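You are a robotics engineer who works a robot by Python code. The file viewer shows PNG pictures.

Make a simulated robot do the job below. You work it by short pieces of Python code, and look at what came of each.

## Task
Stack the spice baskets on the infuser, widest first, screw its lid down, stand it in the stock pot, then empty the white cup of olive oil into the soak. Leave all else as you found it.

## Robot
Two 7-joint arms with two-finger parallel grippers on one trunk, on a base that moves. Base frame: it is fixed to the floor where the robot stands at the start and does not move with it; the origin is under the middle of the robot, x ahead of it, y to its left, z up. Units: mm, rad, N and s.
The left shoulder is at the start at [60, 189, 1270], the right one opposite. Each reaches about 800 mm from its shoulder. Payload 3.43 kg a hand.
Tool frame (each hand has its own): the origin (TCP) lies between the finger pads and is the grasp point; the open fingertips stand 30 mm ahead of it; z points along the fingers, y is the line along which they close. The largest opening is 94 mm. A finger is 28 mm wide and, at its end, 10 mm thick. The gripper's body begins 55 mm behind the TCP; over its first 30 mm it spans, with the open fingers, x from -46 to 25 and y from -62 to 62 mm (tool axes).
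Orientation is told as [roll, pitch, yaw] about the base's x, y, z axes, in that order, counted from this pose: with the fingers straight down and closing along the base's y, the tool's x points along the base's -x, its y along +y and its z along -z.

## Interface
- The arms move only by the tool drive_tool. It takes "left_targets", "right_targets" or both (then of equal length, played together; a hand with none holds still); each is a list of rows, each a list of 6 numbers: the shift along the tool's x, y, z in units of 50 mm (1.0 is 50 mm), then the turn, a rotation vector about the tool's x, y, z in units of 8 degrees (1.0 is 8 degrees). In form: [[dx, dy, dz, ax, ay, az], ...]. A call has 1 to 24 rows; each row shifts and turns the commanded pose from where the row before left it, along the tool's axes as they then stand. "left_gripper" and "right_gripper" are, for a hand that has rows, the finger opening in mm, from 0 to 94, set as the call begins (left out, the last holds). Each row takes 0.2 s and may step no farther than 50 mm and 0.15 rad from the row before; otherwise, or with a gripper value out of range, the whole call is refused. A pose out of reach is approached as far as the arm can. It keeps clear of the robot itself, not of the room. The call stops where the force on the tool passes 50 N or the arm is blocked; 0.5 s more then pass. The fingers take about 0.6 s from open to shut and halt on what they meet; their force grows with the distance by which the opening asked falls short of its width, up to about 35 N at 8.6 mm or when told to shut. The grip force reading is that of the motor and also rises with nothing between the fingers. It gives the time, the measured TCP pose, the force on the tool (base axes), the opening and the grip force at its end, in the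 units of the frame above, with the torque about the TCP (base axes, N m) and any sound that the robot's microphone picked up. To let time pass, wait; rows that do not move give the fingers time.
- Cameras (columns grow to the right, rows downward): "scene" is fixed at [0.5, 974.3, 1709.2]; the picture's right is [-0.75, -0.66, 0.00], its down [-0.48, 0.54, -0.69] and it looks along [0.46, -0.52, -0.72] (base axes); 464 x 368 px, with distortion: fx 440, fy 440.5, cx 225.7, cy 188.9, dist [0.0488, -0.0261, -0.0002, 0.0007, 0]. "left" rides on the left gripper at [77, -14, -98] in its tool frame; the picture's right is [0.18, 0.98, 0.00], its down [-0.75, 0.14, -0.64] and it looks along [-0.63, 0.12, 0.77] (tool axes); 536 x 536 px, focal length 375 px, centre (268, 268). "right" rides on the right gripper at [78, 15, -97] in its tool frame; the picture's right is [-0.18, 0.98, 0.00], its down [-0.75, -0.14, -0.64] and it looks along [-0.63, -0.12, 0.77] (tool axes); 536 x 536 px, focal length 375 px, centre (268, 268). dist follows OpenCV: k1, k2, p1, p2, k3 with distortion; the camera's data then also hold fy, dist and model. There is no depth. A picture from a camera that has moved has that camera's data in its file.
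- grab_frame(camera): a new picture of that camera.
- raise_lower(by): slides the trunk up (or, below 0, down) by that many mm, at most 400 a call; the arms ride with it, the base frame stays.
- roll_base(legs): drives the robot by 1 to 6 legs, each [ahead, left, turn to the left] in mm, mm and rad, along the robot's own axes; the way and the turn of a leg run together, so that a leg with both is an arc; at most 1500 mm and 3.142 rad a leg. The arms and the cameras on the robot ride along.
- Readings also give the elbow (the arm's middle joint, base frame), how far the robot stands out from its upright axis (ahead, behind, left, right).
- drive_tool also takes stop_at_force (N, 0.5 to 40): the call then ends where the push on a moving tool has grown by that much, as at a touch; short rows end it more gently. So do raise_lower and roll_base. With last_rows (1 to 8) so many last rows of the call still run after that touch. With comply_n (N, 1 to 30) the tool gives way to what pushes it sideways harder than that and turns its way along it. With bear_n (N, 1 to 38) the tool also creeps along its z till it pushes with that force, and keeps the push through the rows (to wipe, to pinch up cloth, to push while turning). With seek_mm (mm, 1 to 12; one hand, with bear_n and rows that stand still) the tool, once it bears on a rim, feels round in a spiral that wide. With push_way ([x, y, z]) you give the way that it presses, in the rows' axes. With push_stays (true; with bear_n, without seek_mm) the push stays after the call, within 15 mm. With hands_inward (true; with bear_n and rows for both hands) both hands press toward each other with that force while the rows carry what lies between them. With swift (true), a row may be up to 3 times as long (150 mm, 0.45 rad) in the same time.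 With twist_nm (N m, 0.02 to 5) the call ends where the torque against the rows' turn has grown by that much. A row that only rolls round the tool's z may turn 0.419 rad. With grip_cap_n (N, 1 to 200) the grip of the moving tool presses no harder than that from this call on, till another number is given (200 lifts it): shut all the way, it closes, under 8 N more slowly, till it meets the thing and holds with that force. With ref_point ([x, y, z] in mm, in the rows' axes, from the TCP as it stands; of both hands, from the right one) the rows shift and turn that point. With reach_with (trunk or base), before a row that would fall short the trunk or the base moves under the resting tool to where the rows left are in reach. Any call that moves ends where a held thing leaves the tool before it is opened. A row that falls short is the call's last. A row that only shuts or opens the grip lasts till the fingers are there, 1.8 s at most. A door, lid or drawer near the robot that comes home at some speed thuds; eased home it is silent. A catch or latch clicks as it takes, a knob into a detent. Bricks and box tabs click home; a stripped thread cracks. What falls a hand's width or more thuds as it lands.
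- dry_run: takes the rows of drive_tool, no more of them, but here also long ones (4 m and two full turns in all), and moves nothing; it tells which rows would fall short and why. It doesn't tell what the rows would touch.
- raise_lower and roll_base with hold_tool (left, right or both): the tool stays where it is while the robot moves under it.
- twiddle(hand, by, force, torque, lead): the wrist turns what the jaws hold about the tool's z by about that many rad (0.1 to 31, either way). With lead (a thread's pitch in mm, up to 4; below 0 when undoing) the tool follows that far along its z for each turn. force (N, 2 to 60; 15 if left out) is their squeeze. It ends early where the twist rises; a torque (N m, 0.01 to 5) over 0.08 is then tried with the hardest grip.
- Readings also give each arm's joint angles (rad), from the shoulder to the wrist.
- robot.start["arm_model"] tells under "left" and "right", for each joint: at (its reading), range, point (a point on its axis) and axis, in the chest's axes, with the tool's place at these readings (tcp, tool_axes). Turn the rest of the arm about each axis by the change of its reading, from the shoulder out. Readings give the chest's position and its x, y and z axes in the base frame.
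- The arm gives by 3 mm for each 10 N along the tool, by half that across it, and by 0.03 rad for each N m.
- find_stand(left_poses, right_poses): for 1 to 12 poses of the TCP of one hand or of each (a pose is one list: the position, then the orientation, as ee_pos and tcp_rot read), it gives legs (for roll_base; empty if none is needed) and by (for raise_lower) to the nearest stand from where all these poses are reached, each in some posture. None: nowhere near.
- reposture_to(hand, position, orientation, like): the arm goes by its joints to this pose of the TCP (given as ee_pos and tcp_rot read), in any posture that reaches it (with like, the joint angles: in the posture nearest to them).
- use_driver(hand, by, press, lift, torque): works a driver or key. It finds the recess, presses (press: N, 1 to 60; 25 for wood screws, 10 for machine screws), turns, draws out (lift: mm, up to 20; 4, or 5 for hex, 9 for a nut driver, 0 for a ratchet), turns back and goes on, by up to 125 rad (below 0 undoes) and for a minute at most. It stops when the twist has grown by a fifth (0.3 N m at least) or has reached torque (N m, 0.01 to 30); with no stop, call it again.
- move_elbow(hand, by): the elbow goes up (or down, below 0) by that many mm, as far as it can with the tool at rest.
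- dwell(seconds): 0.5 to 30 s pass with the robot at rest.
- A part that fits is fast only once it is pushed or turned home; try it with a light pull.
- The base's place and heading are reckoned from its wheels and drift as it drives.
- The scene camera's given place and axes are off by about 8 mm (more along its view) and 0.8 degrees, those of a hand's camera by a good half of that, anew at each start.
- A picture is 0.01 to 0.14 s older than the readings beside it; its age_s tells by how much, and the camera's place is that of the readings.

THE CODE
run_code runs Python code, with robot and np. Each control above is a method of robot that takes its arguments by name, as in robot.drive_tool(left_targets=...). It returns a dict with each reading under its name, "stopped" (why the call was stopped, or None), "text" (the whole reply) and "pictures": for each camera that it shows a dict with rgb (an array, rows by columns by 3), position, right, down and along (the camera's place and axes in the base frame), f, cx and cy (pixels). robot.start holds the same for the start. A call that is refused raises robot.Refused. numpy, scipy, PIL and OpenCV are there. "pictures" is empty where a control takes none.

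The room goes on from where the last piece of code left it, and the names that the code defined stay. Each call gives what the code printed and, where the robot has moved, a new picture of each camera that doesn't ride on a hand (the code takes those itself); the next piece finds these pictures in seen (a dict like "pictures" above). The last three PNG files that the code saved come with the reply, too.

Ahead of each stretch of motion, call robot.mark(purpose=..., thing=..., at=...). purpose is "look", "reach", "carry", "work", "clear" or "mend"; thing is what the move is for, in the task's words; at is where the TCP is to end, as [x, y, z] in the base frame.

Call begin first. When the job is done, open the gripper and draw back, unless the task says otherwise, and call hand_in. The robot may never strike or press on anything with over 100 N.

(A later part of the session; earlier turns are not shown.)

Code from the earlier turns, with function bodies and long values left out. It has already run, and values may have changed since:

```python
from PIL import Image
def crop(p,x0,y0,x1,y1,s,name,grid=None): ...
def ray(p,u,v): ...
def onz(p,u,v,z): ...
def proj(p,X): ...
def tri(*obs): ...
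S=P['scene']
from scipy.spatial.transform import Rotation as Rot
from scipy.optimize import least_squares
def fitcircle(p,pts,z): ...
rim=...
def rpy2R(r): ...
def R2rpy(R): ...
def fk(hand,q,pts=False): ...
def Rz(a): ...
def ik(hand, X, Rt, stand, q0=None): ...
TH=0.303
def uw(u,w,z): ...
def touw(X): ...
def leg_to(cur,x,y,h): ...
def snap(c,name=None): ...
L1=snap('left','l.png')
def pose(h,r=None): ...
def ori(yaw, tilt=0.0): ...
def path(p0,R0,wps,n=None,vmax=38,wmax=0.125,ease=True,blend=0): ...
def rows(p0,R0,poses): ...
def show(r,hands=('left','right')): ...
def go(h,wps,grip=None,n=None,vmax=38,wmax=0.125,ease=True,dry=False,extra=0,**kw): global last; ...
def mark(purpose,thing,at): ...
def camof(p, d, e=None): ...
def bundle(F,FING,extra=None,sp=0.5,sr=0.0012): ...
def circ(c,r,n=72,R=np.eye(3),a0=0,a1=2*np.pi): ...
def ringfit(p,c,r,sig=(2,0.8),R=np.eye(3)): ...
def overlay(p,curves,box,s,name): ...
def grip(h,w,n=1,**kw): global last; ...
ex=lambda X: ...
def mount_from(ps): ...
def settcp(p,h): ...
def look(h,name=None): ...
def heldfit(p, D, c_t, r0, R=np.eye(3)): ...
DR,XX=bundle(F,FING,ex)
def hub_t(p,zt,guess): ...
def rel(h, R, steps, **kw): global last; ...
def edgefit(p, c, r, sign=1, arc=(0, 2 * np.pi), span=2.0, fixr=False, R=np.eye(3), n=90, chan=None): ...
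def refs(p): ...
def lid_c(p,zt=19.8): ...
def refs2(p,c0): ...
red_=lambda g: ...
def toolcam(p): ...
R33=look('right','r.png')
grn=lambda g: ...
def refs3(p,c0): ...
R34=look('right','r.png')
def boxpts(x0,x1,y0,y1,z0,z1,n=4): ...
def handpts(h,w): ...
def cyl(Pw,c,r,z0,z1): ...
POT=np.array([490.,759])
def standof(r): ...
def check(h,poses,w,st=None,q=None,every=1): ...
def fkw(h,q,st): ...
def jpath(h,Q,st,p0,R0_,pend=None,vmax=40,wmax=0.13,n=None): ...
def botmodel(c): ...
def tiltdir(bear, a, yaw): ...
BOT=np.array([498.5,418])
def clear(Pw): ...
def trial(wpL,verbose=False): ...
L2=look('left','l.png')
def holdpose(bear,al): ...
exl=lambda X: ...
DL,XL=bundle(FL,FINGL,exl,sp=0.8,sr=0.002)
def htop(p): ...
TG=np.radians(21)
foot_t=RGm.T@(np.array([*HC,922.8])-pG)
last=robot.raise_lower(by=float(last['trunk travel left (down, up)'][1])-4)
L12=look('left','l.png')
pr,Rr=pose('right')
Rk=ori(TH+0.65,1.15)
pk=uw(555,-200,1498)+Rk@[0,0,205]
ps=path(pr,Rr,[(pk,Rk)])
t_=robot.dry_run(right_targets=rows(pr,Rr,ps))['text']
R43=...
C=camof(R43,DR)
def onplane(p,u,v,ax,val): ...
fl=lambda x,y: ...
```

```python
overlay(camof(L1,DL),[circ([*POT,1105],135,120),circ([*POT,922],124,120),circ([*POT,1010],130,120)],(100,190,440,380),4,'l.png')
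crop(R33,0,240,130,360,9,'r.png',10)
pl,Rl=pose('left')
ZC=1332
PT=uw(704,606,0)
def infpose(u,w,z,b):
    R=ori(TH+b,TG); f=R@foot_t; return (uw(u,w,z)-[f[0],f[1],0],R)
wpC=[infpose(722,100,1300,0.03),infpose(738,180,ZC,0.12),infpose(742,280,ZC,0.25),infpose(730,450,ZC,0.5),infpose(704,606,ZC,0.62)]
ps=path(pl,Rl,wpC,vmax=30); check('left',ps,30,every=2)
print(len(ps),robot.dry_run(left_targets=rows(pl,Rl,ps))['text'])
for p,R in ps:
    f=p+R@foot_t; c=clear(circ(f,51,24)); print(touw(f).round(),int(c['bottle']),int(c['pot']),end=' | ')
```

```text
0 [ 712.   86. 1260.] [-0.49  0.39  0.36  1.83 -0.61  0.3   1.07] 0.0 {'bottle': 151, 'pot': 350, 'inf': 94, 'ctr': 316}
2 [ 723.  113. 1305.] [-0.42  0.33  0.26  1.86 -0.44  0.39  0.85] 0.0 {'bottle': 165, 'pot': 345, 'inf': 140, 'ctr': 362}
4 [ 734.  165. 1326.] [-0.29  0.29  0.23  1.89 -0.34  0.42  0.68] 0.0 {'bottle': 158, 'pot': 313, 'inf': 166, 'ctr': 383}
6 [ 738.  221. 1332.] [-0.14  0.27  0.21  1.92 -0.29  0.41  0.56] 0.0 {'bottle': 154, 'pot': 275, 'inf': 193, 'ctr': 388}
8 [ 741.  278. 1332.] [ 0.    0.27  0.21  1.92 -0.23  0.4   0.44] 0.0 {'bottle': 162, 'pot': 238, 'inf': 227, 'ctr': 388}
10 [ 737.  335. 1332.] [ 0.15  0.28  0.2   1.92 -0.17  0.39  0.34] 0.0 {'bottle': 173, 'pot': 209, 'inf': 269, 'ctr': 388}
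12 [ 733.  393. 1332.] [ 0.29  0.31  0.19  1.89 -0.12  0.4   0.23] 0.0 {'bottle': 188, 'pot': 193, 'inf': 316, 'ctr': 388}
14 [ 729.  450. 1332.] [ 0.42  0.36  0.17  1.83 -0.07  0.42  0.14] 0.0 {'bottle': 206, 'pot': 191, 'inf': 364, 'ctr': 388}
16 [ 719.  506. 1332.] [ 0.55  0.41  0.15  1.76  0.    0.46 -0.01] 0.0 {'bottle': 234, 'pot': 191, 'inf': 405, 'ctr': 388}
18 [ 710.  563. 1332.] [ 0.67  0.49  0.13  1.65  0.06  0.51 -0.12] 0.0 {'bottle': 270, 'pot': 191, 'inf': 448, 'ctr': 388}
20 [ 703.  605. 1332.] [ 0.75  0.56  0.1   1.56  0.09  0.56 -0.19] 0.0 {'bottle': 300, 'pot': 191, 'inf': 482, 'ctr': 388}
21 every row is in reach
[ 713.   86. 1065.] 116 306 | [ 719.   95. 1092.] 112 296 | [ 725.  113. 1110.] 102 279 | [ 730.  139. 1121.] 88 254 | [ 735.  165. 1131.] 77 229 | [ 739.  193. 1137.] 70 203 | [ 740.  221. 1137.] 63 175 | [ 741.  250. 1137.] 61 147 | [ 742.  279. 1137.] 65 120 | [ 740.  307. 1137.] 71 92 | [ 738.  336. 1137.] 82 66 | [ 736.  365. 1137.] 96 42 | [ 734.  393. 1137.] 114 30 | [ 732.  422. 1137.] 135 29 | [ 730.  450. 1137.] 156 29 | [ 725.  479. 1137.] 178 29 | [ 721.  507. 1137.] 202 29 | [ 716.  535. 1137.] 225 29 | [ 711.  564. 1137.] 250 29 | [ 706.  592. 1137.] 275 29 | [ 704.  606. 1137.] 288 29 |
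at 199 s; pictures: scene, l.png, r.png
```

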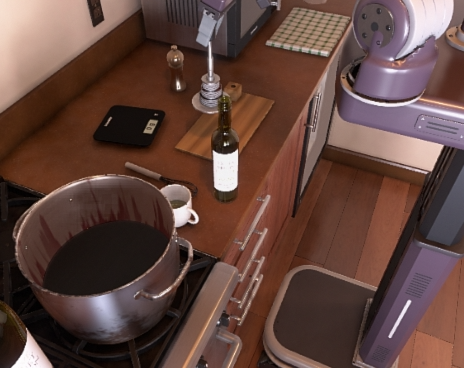

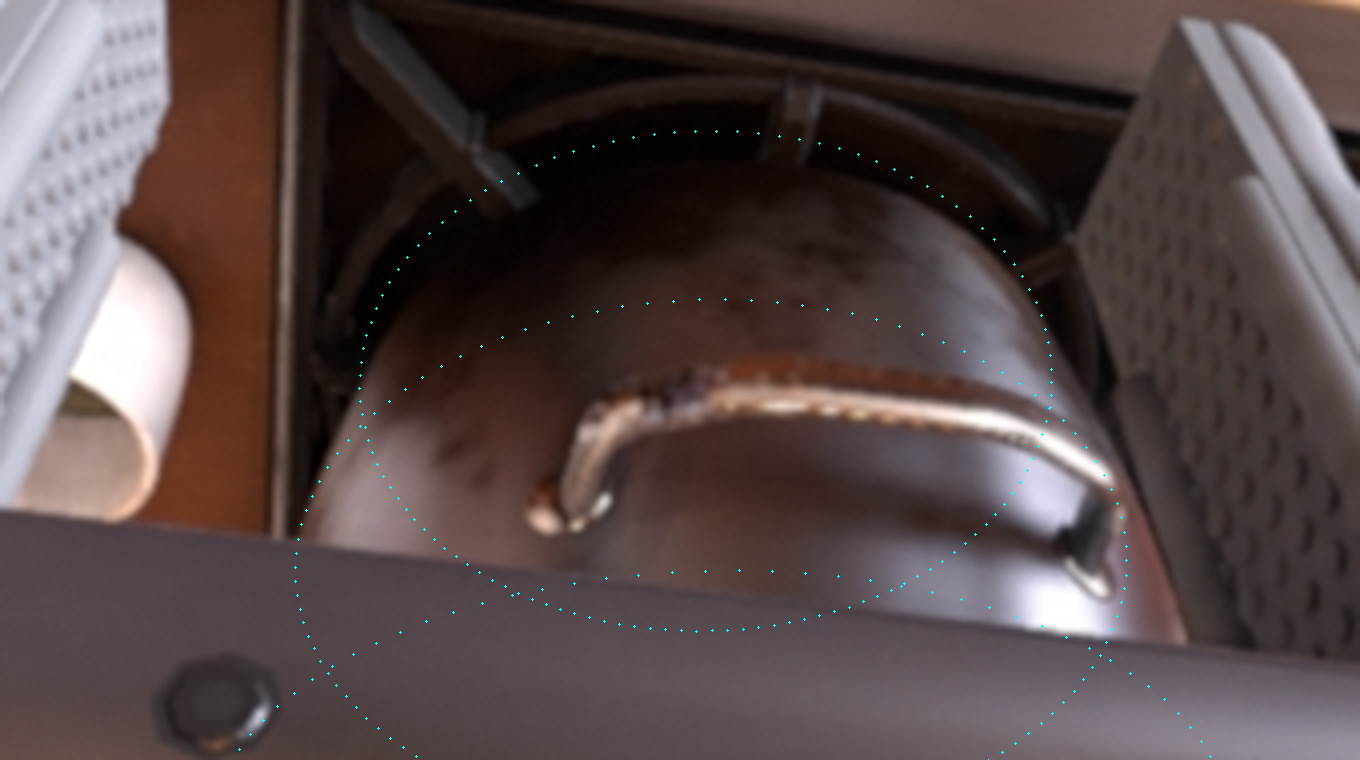

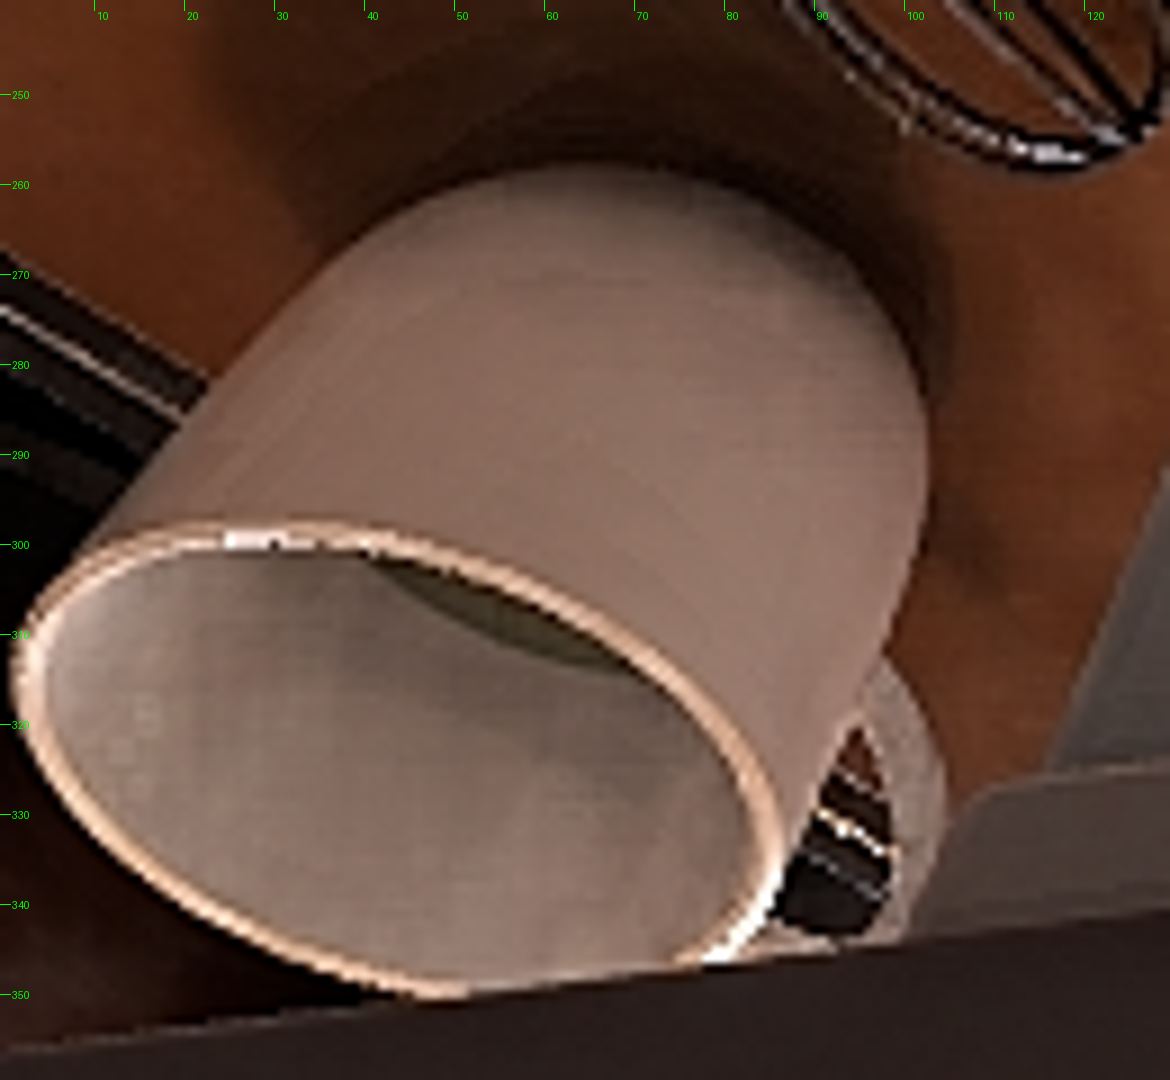

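```python
KN=[(XX['rodtop'],211.3,113.5),(XX['corner'],274,101),(XX['corner2'],174,147),(XX['lid'],250.5,109),(XX['green'],242,119),(XX['red'],210,114.5),(np.array([751.5,91.5,1050]),232.3,59)]
def scam(d):
    q=dict(S); E=Rot.from_rotvec(d[3:6]).as_matrix(); q['position']=S['position']+d[:3]
    for k_ in ('right','down','along'): q[k_]=E@S[k_]
    return q
C33=camof(R33,DR); C34=camof(R34,DR); CL1=camof(L1,DL); CL2=camof(L2,DL)
cupR=[(1.7,314),(8,303.5),(25,298.8),(45,300.5),(65,308),(80,321),(85.7,335),(80,346),(45,349.8),(25,343),(9,331)]
cupS=[(160,190),(166,185.5),(175,183.8),(184,186.3),(190,193),(190.3,200),(185,205.5),(177,208)]
cupL=[(118,285),(128,289),(135.5,297),(138.5,307),(135,316),(128,320)]
def cres(p,pts,c,r): 
    Q=np.array([onz(p,u,v,c[2]) for u,v in pts]); return np.linalg.norm(Q[:,:2]-c[:2],axis=1)-r
def f(x):
    Sx=scam(x[:6]); r=[x[:3]/8,x[3:6]/0.012]
    for X,u,v in KN: r.append((proj(Sx,X)-[u,v])/0.7)
    r+= [cres(C33,cupR,x[6:9],x[9])/0.7,cres(Sx,cupS,x[6:9],x[9])/1.5,cres(CL1,cupL,x[6:9],x[9])/2]
    for i,(a,b) in enumerate([((238,318),(176,240)),((372,335),(136,295.5))]):
        X=x[10+3*i:13+3*i]; r+=[(proj(CL1,X)-a)/2,(proj(Sx,X)-b)/1.5]
    r.append([(x[12]-x[15])/2])
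    return np.concatenate(r)
s=least_squares(f,np.r_[np.zeros(6),537,546,990,36,400,650,1070,350,780,1070]); x=s.x
print(2*s.cost,len(s.fun)-len(x),x[:6].round(3),'cup',x[6:10].round(1),touw(x[6:9]).round(1),'rivets',touw(x[10:13]).round(),touw(x[13:16]).round())
SC=scam(x[:6]); CUP3=x[6:9].copy(); CUPR=x[9]
for z in (1085,1095,1105,1115):
    c,e=fitcircle(SC,rim,z); print(z,touw([*c[:2],z]).round(),c[2],e,[round(float(np.linalg.norm(x[i:i+2]-c[:2])),1) for i in (10,13)])
```

```text
23.83400224391789 38 [ 8.491e+00 -2.255e+00  1.570e-01  2.000e-03 -4.000e-03 -8.000e-03] cup [535.2 547.8 993.3  38.3] [674.3 363.1 993.3] rivets [ 578.  518. 1078.] [ 581.  647. 1079.]
1085 [ 716.  559. 1085.] 138.8 1.7 [143.5, 161.1]
1095 [ 709.  565. 1095.] 136.5 1.7 [139.0, 152.3]
1105 [ 702.  571. 1105.] 134.3 1.7 [134.8, 143.5]
1115 [ 696.  576. 1115.] 132.1 1.7 [131.2, 134.8]
at 199 s; pictures: none, as the robot has not moved
```

```python
POT=uw(695,578,0)[:2]; ZR=1117; ZC=1345
wpC=[infpose(722,100,1305,0.03),infpose(738,180,ZC-5,0.12),infpose(742,280,ZC,0.25),infpose(730,450,ZC,0.5),infpose(704,604,ZC,0.62)]
t_=robot.dry_run(left_targets=rows(pl,Rl,path(pl,Rl,wpC,vmax=29)))['text']; print(t_); assert t_.startswith('every')
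go('left',wpC,vmax=29)
L13=look('left','l.png'); print(last['left_elbow'],touw(last['left_elbow']),last['chest position'])
Sx=dict(SC); Sx['rgb']=robot.grab_frame(camera='scene')['pictures']['scene']['rgb']
f=L13['tcp']+L13['R']@foot_t
overlay(Sx,[circ([*POT,ZR],132,90),circ(f+[0,0,5],50.3,60)],(0,60,250,368),4,'s.png')
overlay(camof(L13,DL),[circ([*POT,ZR],132,120)],(0,0,536,400),2,'l.png')
```

```text
every row is in reach
t 203.8 stopped None
left [490.0, 784.3, 1346.3] uw [ 701.7  602.4 1346.3] [0.002, -0.362, 0.919] F [1.0, 0.2, -6.2] T [-0.03, 0.04, 0.01] w 29.0 gf 34.8 q [0.74, 0.494, 0.133, 1.538, 0.072, 0.614, -0.168]
  > left joints allow a turn about the tool's z of: [2.793, -3.142]
[319.0, 514.9, 1661.5] [ 458.10653197  396.25927796 1661.5       ] [220.3, 149.7, 1413.8]
at 204 s; pictures: scene, s.png, l.png
```

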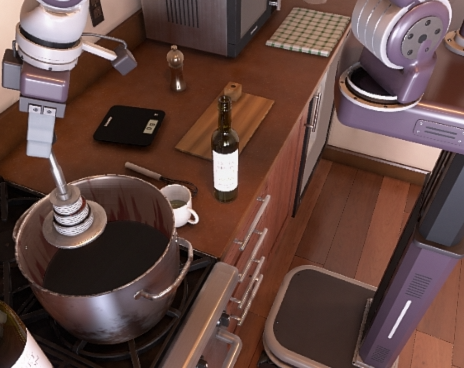

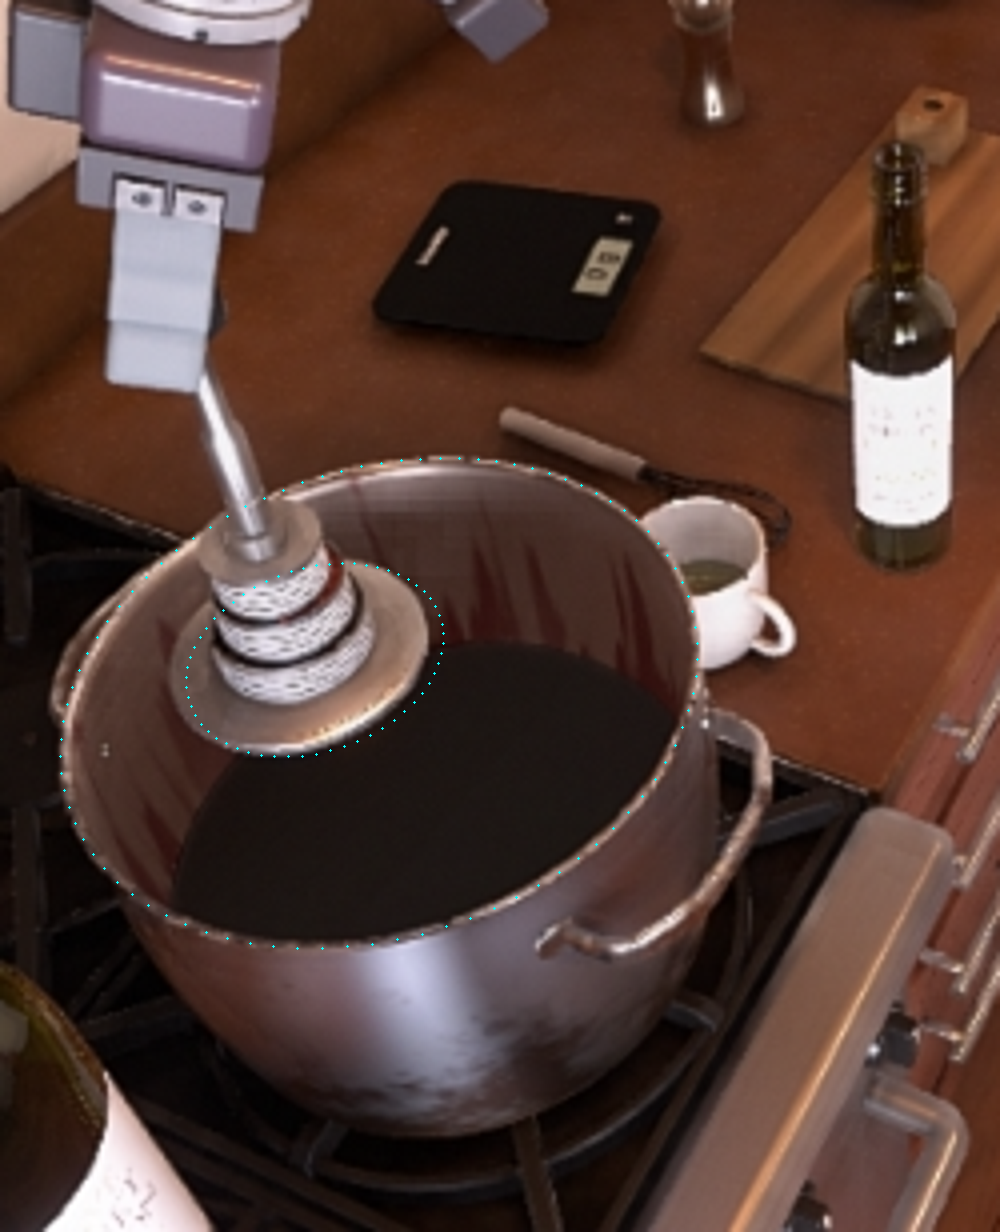

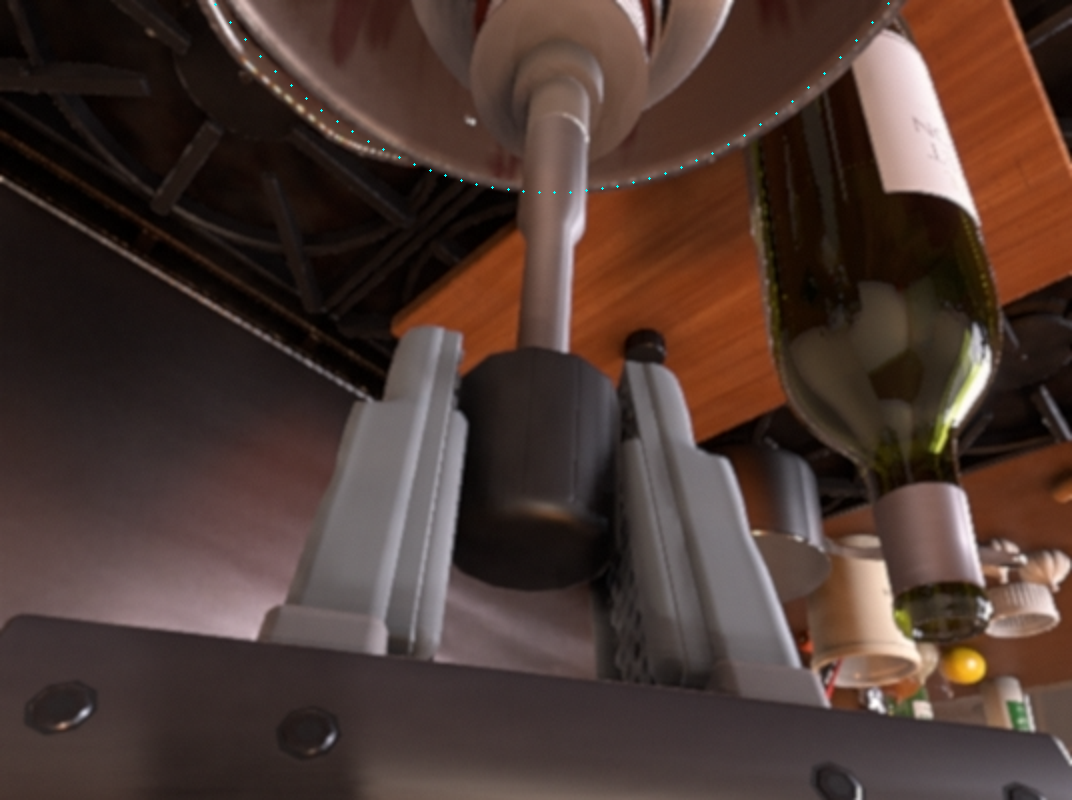

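```python
C=camof(L13,DL); print('big bottle',[touw(onz(C,425,30,z)).round() for z in (930,950)],[touw(onz(C,471,305,z)).round() for z in (1280,1320,1350)])
pl,Rl=pose('left')
t_=robot.dry_run(left_targets=rows(pl,Rl,path(pl,Rl,[(pl-[0,0,240],Rl)],vmax=25)))['text']; print(t_); assert t_.startswith('every')
rel('left',Rl,[[0,0,-z] for z in (10,22,28,28,28,24,16,10)])
rel('left',Rl,[[0,0,-5]]*8+[[0,0,-3]]*12,stop_at_force=4.5)
L14=look('left','l.png'); print('foot',touw(L14['tcp']+L14['R']@foot_t))
```

```text
big bottle [array([690., 825., 930.]), array([687., 812., 950.])] [array([ 708.,  838., 1280.]), array([ 682.,  744., 1320.]), array([ 663.,  673., 1350.])]
every row is in reach
t 205.8 stopped None
left [491.4, 786.9, 1179.5] uw [ 703.8  604.4 1179.5] [0.002, -0.362, 0.919] F [0.4, -0.1, -5.8] T [-0.05, 0.0, 0.01] w 29.0 gf 34.5 q [0.738, 0.745, 0.311, 1.494, 0.178, 0.229, -0.283]
  > left joints allow a turn about the tool's z of: [2.618, -3.316]
t 209.0 stopped stopped in row 13 (left hand): the force on the tool changed by as much as was asked; the commanded pose now lies on the row's line, as far along as the tool got
left [492.3, 786.8, 1131.3] uw [ 704.6  604.1 1131.3] [-0.001, -0.356, 0.921] F [0.1, 0.9, -5.1] T [0.0, 0.03, 0.0] w 29.0 gf 35.3 q [0.738, 0.85, 0.356, 1.417, 0.26, 0.166, -0.365]
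  > left joints allow a turn about the tool's z of: [2.793, -3.491]
  > stopped in row 13 (left hand): the force on the tool changed by as much as was asked; the commanded pose now lies on the row's line, as far along as the tool got
foot [703.90166298 601.76845859 934.56184779]
at 209 s; pictures: scene, l.png
```

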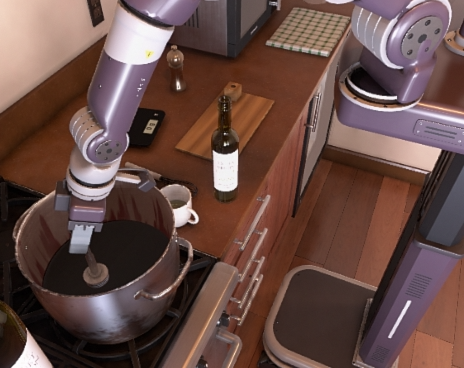

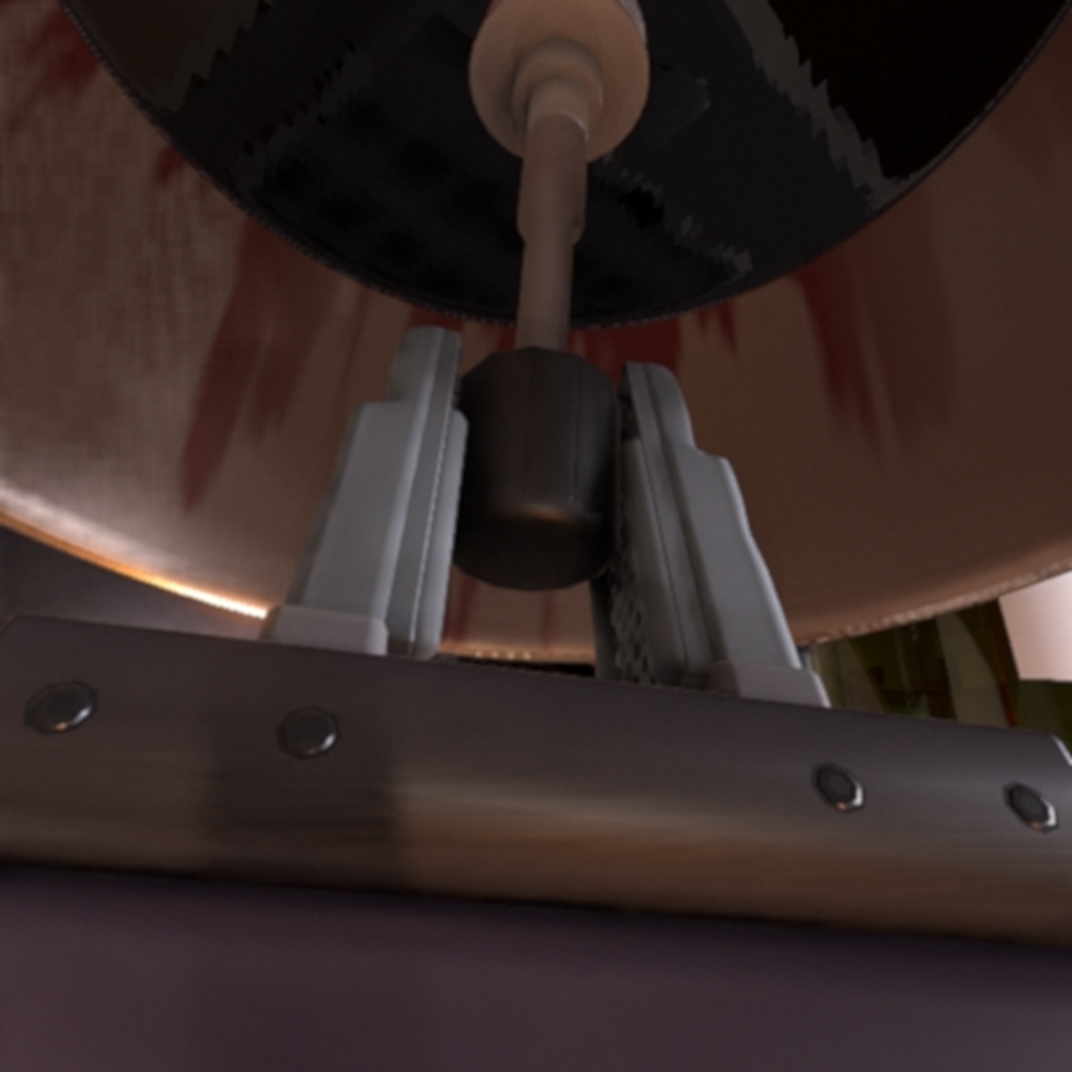

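```python
rel('left',Rl,[[0,0,-1.7],[0,0,0]])
mark('clear','infuser',L14['tcp']+[0,0,70])
grip('left',60)
L15=look('left','l.png')
Sx=dict(SC)
print('handle tip',[ (touw(X).round(),e) for X,e in [tri((SC,197.3,217),(C33,104,329),(CL2,513,329))]])
print('whisk',[touw(onz(C33,u,v,920)).round() for u,v in [(116,258),(128,250),(100,252),(42,166)]])
def cupmodel(): return [circ([*CUP3[:2],z],r,48) for z,r in [(993,39.5),(950,40),(925,38),(912,30)]]
overlay(C33,cupmodel(),(0,240,130,360),8,'r.png')
overlay(SC,cupmodel(),(150,170,210,235),12,'s.png')
```

```text
t 209.7 stopped None
left [492.2, 786.3, 1131.5] uw [ 704.4  603.6 1131.5] [-0.001, -0.361, 0.923] F [0.0, -0.1, -2.3] T [-0.28, 0.15, 0.07] w 29.0 gf 34.4 q [0.738, 0.848, 0.361, 1.419, 0.267, 0.157, -0.37]
  > left joints allow a turn about the tool's z of: [2.793, -3.491]
t 210.8 stopped None
left [492.5, 787.0, 1131.6] uw [ 704.9  604.2 1131.6] [-0.003, -0.361, 0.923] F [-1.2, -0.4, 0.6] T [0.01, -0.01, -0.02] w 60.0 gf 0.1 q [0.74, 0.848, 0.363, 1.414, 0.281, 0.161, -0.384]
  > left joints allow a turn about the tool's z of: [2.793, -3.491]
handle tip [(array([613., 375., 961.]), [1.8, 9.9, 9.9])]
whisk [array([662., 304., 920.]), array([661., 285., 920.]), array([678., 311., 920.]), array([769., 269., 920.])]
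at 211 s; pictures: scene, l.png, r.png, s.png
```

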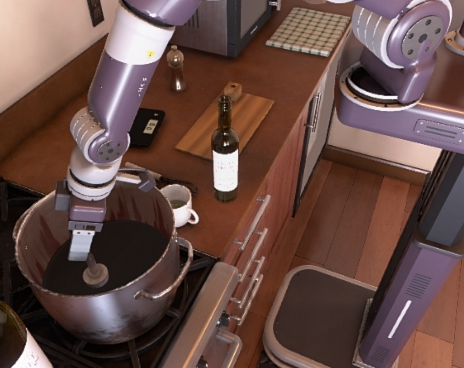

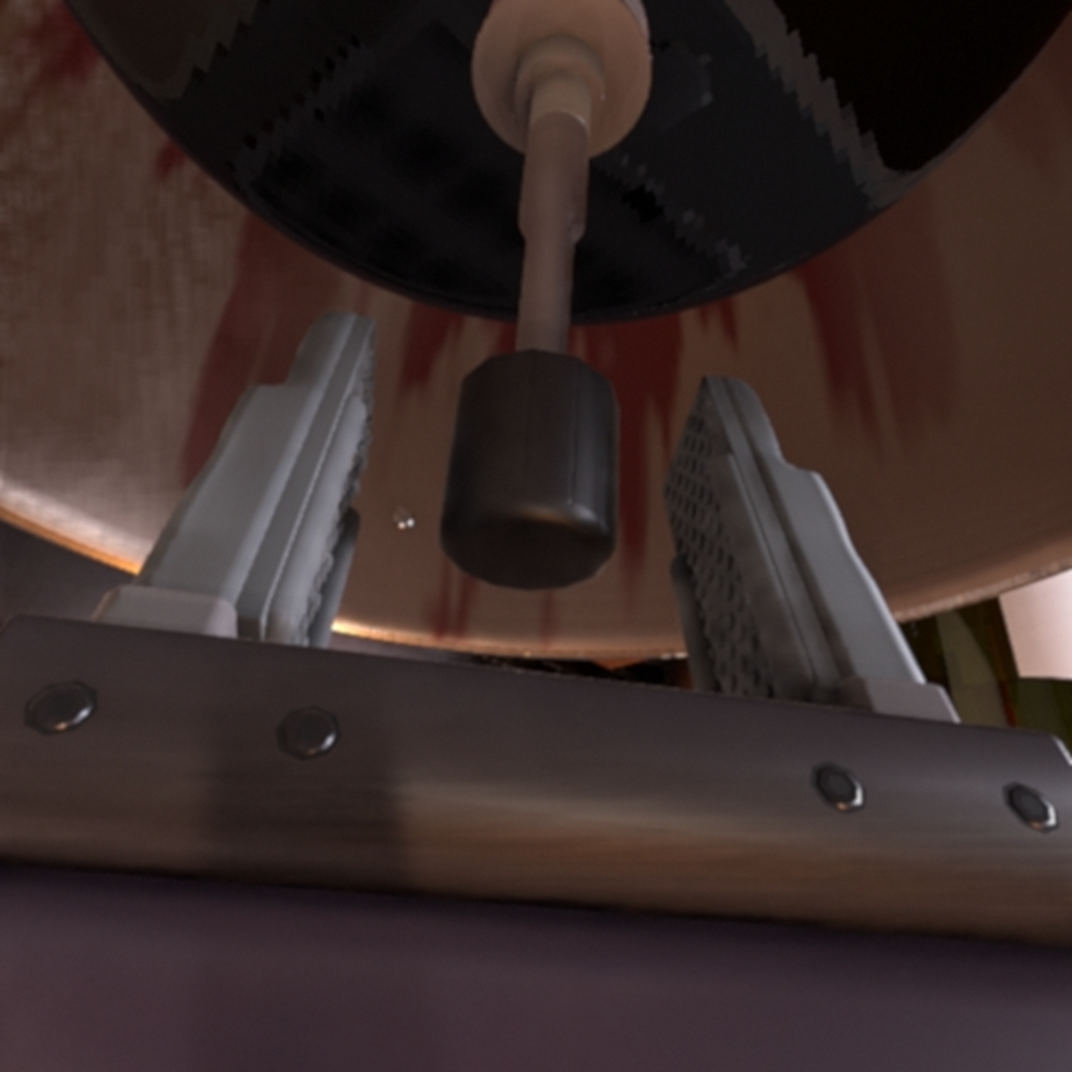

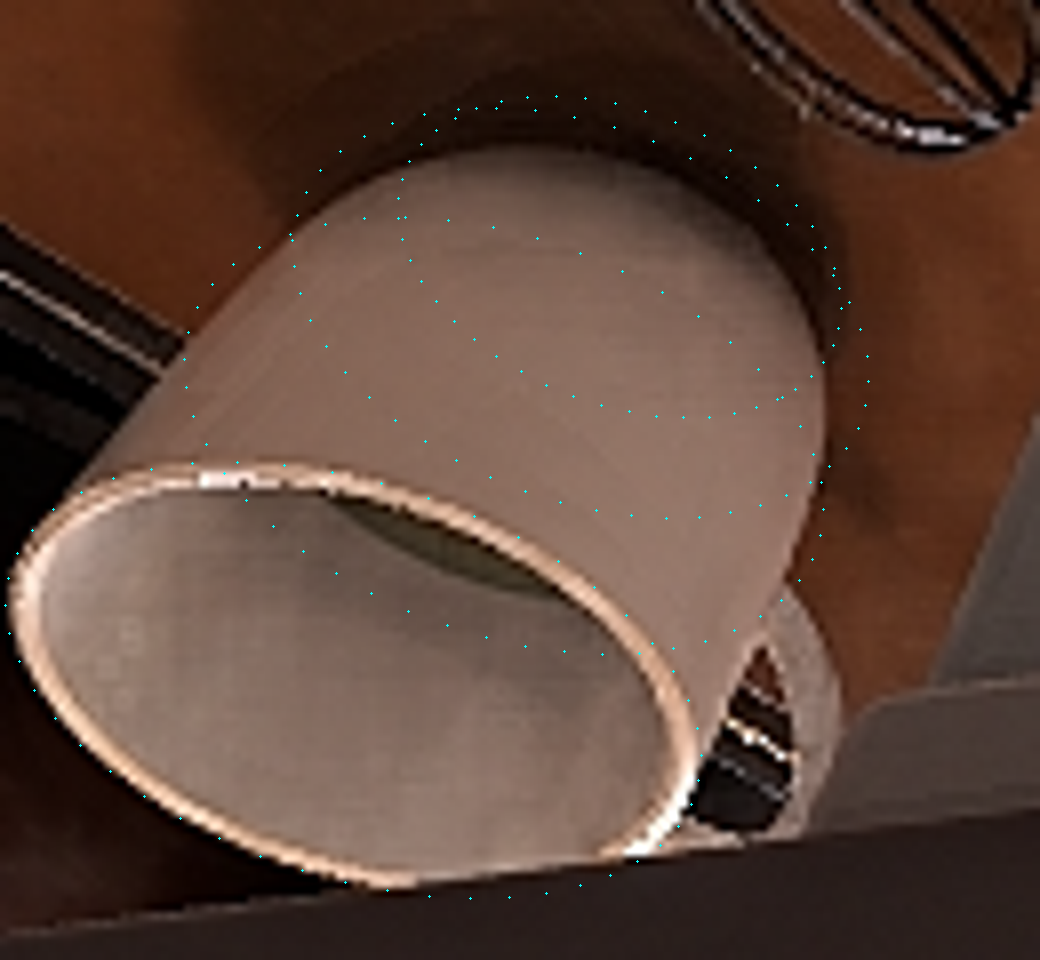

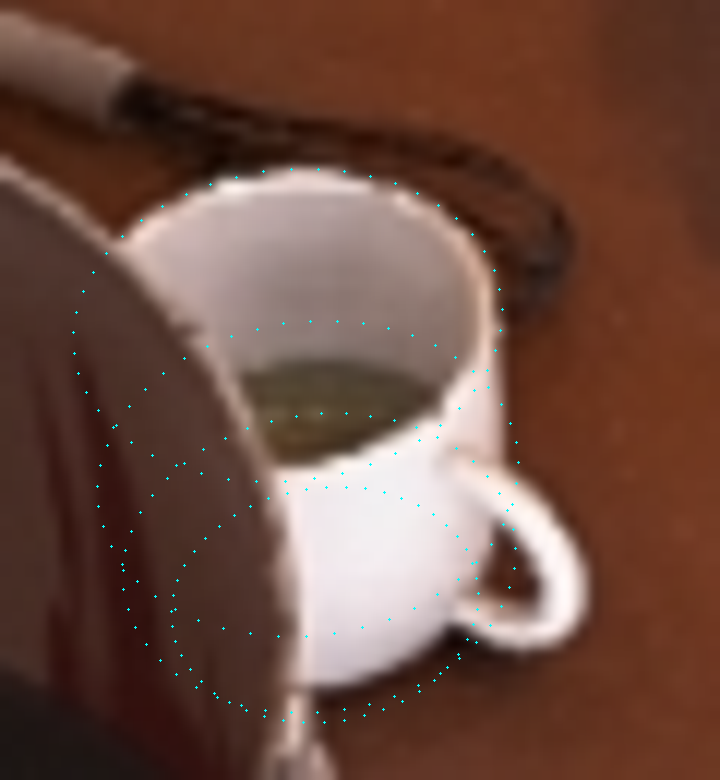

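```python
def side(bear,beta,roll=0):
    # hand pointing at bearing, beta below level, camera on top; roll>0 turns the top toward the left
    return ori(TH+bear,np.pi/2-beta)@Rot.from_euler('z',np.pi-roll).as_matrix()
CU=np.array([*CUP3[:2],960.0])
st0=standof(last); print(st0,last['trunk travel left (down, up)'])
for cz in (1414,1330,1250):
  for bear in (-0.15,-0.3):
    for beta in (0.35,0.5):
        R=side(bear,beta); p=CU-R@[0,0,12]
        out=[]
        for q0 in ([0.6,0.8,0.8,1.3,-0.7,-1.0,2.8],[0.6,0.8,0.8,1.3,-0.7,-1.0,-2.8],[0.6,0.8,0.8,1.0,2.3,0.8,0]):
            q,e=ik('left',p,R,(*st0[:3],cz),q0); out.append((q.round(2).tolist(),e))
        print(cz,bear,beta,{k:int(v) for k,v in clear(p+handpts('left',94)@R.T).items()}); [print('    ',o) for o in out]
```

```text
(221.3, 149.1, 0.3, 1413.9) [-986.0, 4.0]
1414 -0.15 0.35 {'bottle': 26, 'pot': 15, 'inf': 189, 'ctr': 26}
     ([0.69, 1.42, 0.93, 1.08, -0.79, -1.42, 2.93], 0.0)
     ([0.73, 1.33, 1.64, 0.05, -0.96, -1.16, -2.98], 13.9)
     ([0.65, 1.16, 1.64, 0.19, 2.23, 0.94, 0.16], 45.3)
1414 -0.15 0.5 {'bottle': 26, 'pot': 15, 'inf': 188, 'ctr': 29}
     ([0.65, 1.29, 0.96, 1.18, -0.71, -1.28, 2.93], 0.0)
     ([0.69, 1.11, 1.64, 0.31, -0.94, -1.02, -2.98], 17.3)
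     ([0.63, 1.01, 1.64, 0.43, 2.3, 0.94, 0.08], 20.3)
1414 -0.3 0.35 {'bottle': 33, 'pot': 11, 'inf': 189, 'ctr': 26}
     ([0.78, 1.44, 0.85, 1.07, -1.02, -1.33, 2.94], 0.0)
     ([0.78, 1.29, 1.64, 0.05, -1.14, -1.15, -2.98], 1.0)
     ([0.7, 1.17, 1.64, 0.13, 2.01, 0.94, 0.22], 41.4)
1414 -0.3 0.5 {'bottle': 33, 'pot': 11, 'inf': 188, 'ctr': 29}
     ([0.73, 1.31, 0.89, 1.17, -0.94, -1.2, 2.94], 0.0)
     ([0.74, 1.11, 1.64, 0.26, -1.12, -1.01, -2.98], 5.4)
     ([0.7, 1.04, 1.64, 0.33, 2.05, 0.94, 0.14], 14.6)
1330 -0.15 0.35 {'bottle': 26, 'pot': 15, 'inf': 189, 'ctr': 26}
     ([0.69, 1.04, 1.06, 1.37, -0.78, -1.44, 2.9], 0.0)
     ([0.75, 0.77, 1.64, 0.71, -1.01, -1.19, -2.98], 30.7)
     ([0.64, 0.54, 1.64, 0.9, 2.26, 0.94, 0.09], 52.2)
1330 -0.15 0.5 {'bottle': 26, 'pot': 15, 'inf': 188, 'ctr': 29}
     ([0.65, 0.92, 1.05, 1.47, -0.71, -1.29, 2.92], 0.0)
     ([0.69, 0.59, 1.64, 0.87, -0.96, -1.02, -2.98], 25.2)
     ([0.62, 0.51, 1.64, 0.96, 2.32, 0.94, 0.04], 24.5)
1330 -0.3 0.35 {'bottle': 33, 'pot': 11, 'inf': 189, 'ctr': 26}
     ([0.78, 1.06, 0.99, 1.35, -1.01, -1.35, 2.91], 0.0)
     ([0.8, 0.79, 1.64, 0.63, -1.19, -1.19, -2.98], 18.0)
     ([0.7, 0.57, 1.64, 0.82, 2.05, 0.94, 0.13], 47.7)
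1330 -0.3 0.5 {'bottle': 33, 'pot': 11, 'inf': 188, 'ctr': 29}
     ([0.73, 0.95, 0.98, 1.45, -0.93, -1.2, 2.93], 0.0)
     ([0.74, 0.62, 1.64, 0.79, -1.15, -1.02, -2.98], 14.3)
     ([0.69, 0.54, 1.64, 0.88, 2.08, 0.94, 0.09], 19.1)
1250 -0.15 0.35 {'bottle': 26, 'pot': 15, 'inf': 189, 'ctr': 26}
     ([0.69, 0.71, 1.08, 1.65, -0.79, -1.43, 2.92], 0.0)
     ([0.74, 0.3, 1.64, 1.16, -0.99, -1.16, -2.98], 27.3)
     ([0.64, 0.12, 1.64, 1.27, 2.28, 0.94, 0.11], 44.3)
1250 -0.15 0.5 {'bottle': 26, 'pot': 15, 'inf': 188, 'ctr': 29}
     ([0.65, 0.62, 1.03, 1.76, -0.72, -1.26, 2.95], 0.0)
     ([0.68, 0.16, 1.64, 1.26, -0.93, -0.99, -2.98], 17.2)
     ([0.63, 0.11, 1.64, 1.31, 2.31, 0.94, 0.08], 15.8)
1250 -0.3 0.35 {'bottle': 33, 'pot': 11, 'inf': 189, 'ctr': 26}
     ([0.78, 0.74, 1.0, 1.63, -1.01, -1.34, 2.93], 0.0)
     ([0.79, 0.34, 1.64, 1.07, -1.18, -1.17, -2.98], 15.6)
     ([0.7, 0.16, 1.64, 1.19, 2.05, 0.94, 0.17], 42.0)
1250 -0.3 0.5 {'bottle': 33, 'pot': 11, 'inf': 188, 'ctr': 29}
     ([0.73, 0.65, 0.96, 1.72, -0.95, -1.18, 2.96], 0.0)
     ([0.73, 0.2, 1.64, 1.18, -1.12, -1.0, -2.98], 7.0)
     ([0.7, 0.15, 1.64, 1.22, 2.06, 0.94, 0.15], 12.9)
at 211 s; pictures: none, as the robot has not moved
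```

```python
def cupR(bear,beta,roll=0): return ori(TH+bear,np.pi/2-beta)@Rot.from_euler('z',-roll).as_matrix()
B0=np.radians(41); BE=-0.15; RC=cupR(BE,B0)
CU=np.array([*CUP3[:2],967.0]); gC=CU-RC@[0,0,15]; preC=gC-RC@[0,0,95]+[0,0,25]
def clear(Pw):
    U=Pw@Rz(TH)
    ctr=np.where(U[:,0]>535,U[:,2]-910,np.hypot(535-U[:,0],np.maximum(U[:,2]-910,0))).min()
    rr=np.linalg.norm(Pw[:,:2]-POT,axis=1)
    return dict(bottle=min(cyl(Pw,BOT,32,900,1115),cyl(Pw,BOT,16,900,1195)),pot=np.hypot(rr-132,np.maximum(Pw[:,2]-ZR,0)).min()-2,poth=cyl(Pw,uw(590,582,0),72,1060,1100),inf=cyl(Pw,uw(705,604,0),15,900,1139),big=cyl(Pw,uw(705,830,0),52,900,1300),ctr=ctr)
pl,Rl=pose('left'); st=standof(last)
print(touw(gC).round(),touw(preC).round())
wpT=[(pl+uw(-14,-10,55),Rl),(uw(630,535,1222),tiltdir(0.70,0.55,0.55)),(uw(575,440,1185),tiltdir(0.55,0.72,0.35)),(uw(575,385,1115),cupR(0.05,B0+0.03)),(preC,RC)]
ps=path(pl,Rl,wpT,vmax=32,wmax=0.11); q=check('left',ps+[(gC,RC)],94,every=2)
print(len(ps),robot.dry_run(left_targets=rows(pl,Rl,ps+[(gC,RC)]))['text'])
```

```text
[663. 365. 977.] [ 592.  376. 1064.]
0 [ 701.  601. 1145.] [ 0.74  0.81  0.36  1.45  0.27  0.17 -0.38] 0.0 {'bottle': 229, 'pot': 45, 'poth': 29, 'inf': 31, 'big': 114, 'ctr': 201}
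2 [ 677.  580. 1193.] [ 0.74  0.56  0.47  1.6   0.35  0.11 -0.47] 0.0 {'bottle': 216, 'pot': 71, 'poth': 60, 'inf': 44, 'big': 139, 'ctr': 249}
4 [ 636.  540. 1219.] [ 0.72  0.18  0.8   1.75 -0.1  -0.13 -0.06] 0.0 {'bottle': 186, 'pot': 76, 'poth': 89, 'inf': 86, 'big': 186, 'ctr': 271}
6 [ 604.  490. 1205.] [ 0.69  0.05  0.96  1.94 -0.08 -0.44 -0.14] 0.0 {'bottle': 145, 'pot': 49, 'poth': 76, 'inf': 112, 'big': 239, 'ctr': 256}
8 [ 575.  439. 1184.] [ 0.64 -0.02  1.14  2.06 -0.09 -0.77 -0.2 ] 0.0 {'bottle': 101, 'pot': 47, 'poth': 62, 'inf': 148, 'big': 294, 'ctr': 234}
10 [ 575.  409. 1146.] [ 0.73  0.13  1.27  1.94 -0.4  -0.95 -0.19] 0.0 {'bottle': 67, 'pot': 22, 'poth': 44, 'inf': 156, 'big': 321, 'ctr': 201}
12 [ 578.  383. 1105.] [ 0.82  0.34  1.34  1.75 -0.66 -1.05 -0.24] 0.0 {'bottle': 37, 'pot': 26, 'poth': 63, 'inf': 172, 'big': 347, 'ctr': 164}
14 [ 592.  376. 1064.] [ 0.83  0.55  1.33  1.54 -0.82 -1.03 -0.27] 0.0 {'bottle': 29, 'pot': 27, 'poth': 67, 'inf': 174, 'big': 351, 'ctr': 123}
15 [663. 365. 977.] [ 0.57  0.99  1.17  1.15 -0.63 -1.   -0.14] 0.0 {'bottle': 26, 'pot': 17, 'poth': 76, 'inf': 163, 'big': 350, 'ctr': 36}
15 left hand would fall short: row 6, 7, 8, 9, 10, 11, 12, 13, 14, 15, 16 (row 6: joint 2 at its end (1 is at the shoulder); short by 9.0 mm and 0.017 rad; another posture of the arm reaches the last pose; with reach_with the robot looks for a place from which the rows are in reach)
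at 211 s; pictures: scene
```

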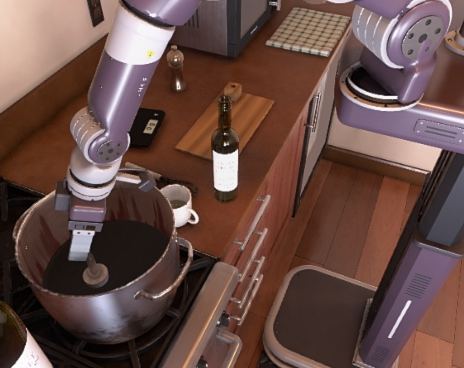

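```python
pA=pl+uw(-16,-11,70); RA=Rl
qA,e=ik('left',pA,RA,st,last['left_joint angles']); print(qA.round(2),e)
pB=uw(585,455,1205); RBb=tiltdir(0.5,0.75,0.35)
qB,e=ik('left',pB,RBb,st,[0.65,0.35,0.55,2.2,-0.1,-0.8,-0.15]); print(qB.round(2),e)
HP=handpts('left',94)
for s_ in np.linspace(0,1,7):
    p,R=fkw('left',qA+(qB-qA)*s_,st); print(touw(p).round(),{k:int(v) for k,v in clear(p+HP@R.T).items()})
for b in (0.72,0.78):
  for tl in (0.6,0.75):
    wp=[(pl+uw(-10,-8,40),tiltdir(b,0.40,0.62)),(uw(665,570,1215),tiltdir(b,tl,0.62)),(pB,RBb),(uw(575,390,1120),cupR(0.05,B0+0.03)),(preC,RC)]
    ps=path(pl,Rl,wp,vmax=40,wmax=0.135); print(b,tl,len(ps),robot.dry_run(left_targets=rows(pl,Rl,ps+[(gC+uw(-35,5,43),RC)]))['text'][:140])
```

```text
[ 0.74  0.65  0.34  1.57  0.21  0.23 -0.32] 0.0
[ 0.71  0.32  0.64  2.33 -0.18 -0.9  -0.19] 0.0
[ 689.  592. 1200.] {'bottle': 232, 'pot': 74, 'poth': 67, 'inf': 46, 'big': 124, 'ctr': 256}
[ 669.  581. 1190.] {'bottle': 215, 'pot': 64, 'poth': 59, 'inf': 42, 'big': 139, 'ctr': 243}
[ 650.  565. 1185.] {'bottle': 200, 'pot': 58, 'poth': 54, 'inf': 52, 'big': 157, 'ctr': 235}
[ 632.  544. 1183.] {'bottle': 188, 'pot': 51, 'poth': 51, 'inf': 66, 'big': 181, 'ctr': 233}
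[ 616.  519. 1186.] {'bottle': 164, 'pot': 30, 'poth': 60, 'inf': 84, 'big': 208, 'ctr': 235}
[ 600.  489. 1193.] {'bottle': 140, 'pot': 37, 'poth': 67, 'inf': 109, 'big': 240, 'ctr': 243}
[ 585.  455. 1205.] {'bottle': 118, 'pot': 59, 'poth': 78, 'inf': 139, 'big': 276, 'ctr': 257}
0.72 0.6 12 every row is in reach
0.72 0.75 13 every row is in reach
0.78 0.6 12 left hand would fall short: row 5 (row 5: joint 2, 3 at its end (1 is at the shoulder); short by 28.0 mm and 0.07 rad; another posture of th
0.78 0.75 13 left hand would fall short: row 4, 6, 7, 8, 9, 10, 11, 12, 13, 14 (row 4: joint 3 at its end (1 is at the shoulder); short by 4.0 mm and 0.0
at 211 s; pictures: scene
```

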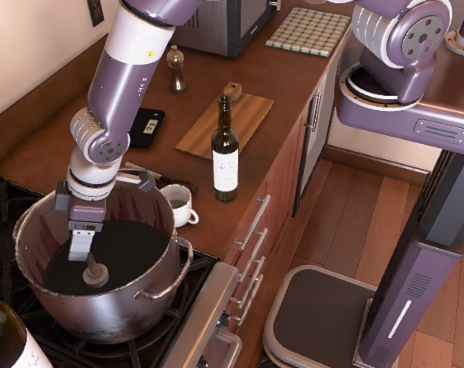

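```python
pA=pl+uw(-20,-14,88); pB=uw(585,450,1222)
qA,e=ik('left',pA,RA,st,last['left_joint angles']); qB,e=ik('left',pB,RBb,st,qB); print(qB.round(2),e)
go('left',[(pA,RA)],vmax=32)
mark('reach','white cup',gC)
last=robot.reposture_to(hand='left',position=[float(v) for v in pB],orientation=[float(v) for v in R2rpy(RBb)],like=[float(v) for v in qB]); show(last,('left',))
L16=look('left','l.png')
pl,Rl=pose('left')
wp=[(uw(572,392,1130),cupR(0.08,B0+0.03)),(preC,RC)]
ps=path(pl,Rl,wp,vmax=32); check('left',ps+[(gC,RC)],94,every=1)
print(robot.dry_run(left_targets=rows(pl,Rl,ps+[(gC+uw(-35,5,43),RC),(gC+uw(-15,2,18),RC),(gC,RC)]))['text'])
```

```text
[ 0.69  0.26  0.61  2.38 -0.17 -0.86 -0.18] 0.0
t 212.2 stopped None
left [477.9, 767.4, 1215.7] uw [ 685.1  589.8 1215.7] [-0.005, -0.365, 0.924] F [-0.3, 0.2, -0.8] T [-0.01, 0.01, 0.01] w 60.0 gf 0.1 q [0.745, 0.593, 0.339, 1.609, 0.199, 0.241, -0.305]
  > left joints allow a turn about the tool's z of: [2.618, -3.316]
t 213.9 stopped None
left [424.6, 601.8, 1222.0] uw [ 584.8  447.7 1222. ] [0.137, -0.737, 0.597] F [0.8, -0.4, -0.7] T [-0.02, 0.01, 0.03] w 60.0 gf 0.1 q [0.682, 0.202, 0.682, 2.344, -0.162, -0.836, -0.171]
0 [ 582.  440. 1209.] [ 0.7   0.25  0.73  2.32 -0.22 -0.91 -0.18] 0.0 {'bottle': 106, 'pot': 64, 'poth': 83, 'inf': 149, 'big': 291, 'ctr': 262}
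1 [ 579.  424. 1184.] [ 0.74  0.34  0.81  2.26 -0.34 -1.03 -0.21] 0.0 {'bottle': 92, 'pot': 41, 'poth': 61, 'inf': 148, 'big': 305, 'ctr': 239}
2 [ 576.  409. 1158.] [ 0.79  0.44  0.89  2.19 -0.45 -1.12 -0.26] 0.0 {'bottle': 72, 'pot': 27, 'poth': 50, 'inf': 155, 'big': 321, 'ctr': 215}
3 [ 572.  394. 1133.] [ 0.83  0.54  0.94  2.1  -0.56 -1.18 -0.32] 0.0 {'bottle': 53, 'pot': 22, 'poth': 56, 'inf': 167, 'big': 337, 'ctr': 192}
4 [ 579.  386. 1106.] [ 0.84  0.66  0.96  1.98 -0.64 -1.17 -0.36] 0.0 {'bottle': 40, 'pot': 23, 'poth': 60, 'inf': 169, 'big': 344, 'ctr': 165}
5 [ 588.  379. 1078.] [ 0.84  0.77  0.95  1.86 -0.72 -1.15 -0.38] 0.0 {'bottle': 32, 'pot': 25, 'poth': 66, 'inf': 172, 'big': 349, 'ctr': 137}
6 [ 592.  376. 1064.] [ 0.83  0.83  0.94  1.8  -0.76 -1.14 -0.39] 0.0 {'bottle': 29, 'pot': 27, 'poth': 67, 'inf': 174, 'big': 351, 'ctr': 123}
7 [663. 365. 977.] [ 0.57  1.18  0.81  1.44 -0.6  -1.09 -0.22] 0.0 {'bottle': 26, 'pot': 17, 'poth': 76, 'inf': 163, 'big': 350, 'ctr': 36}
every row is in reach
at 214 s; pictures: scene, l.png
```

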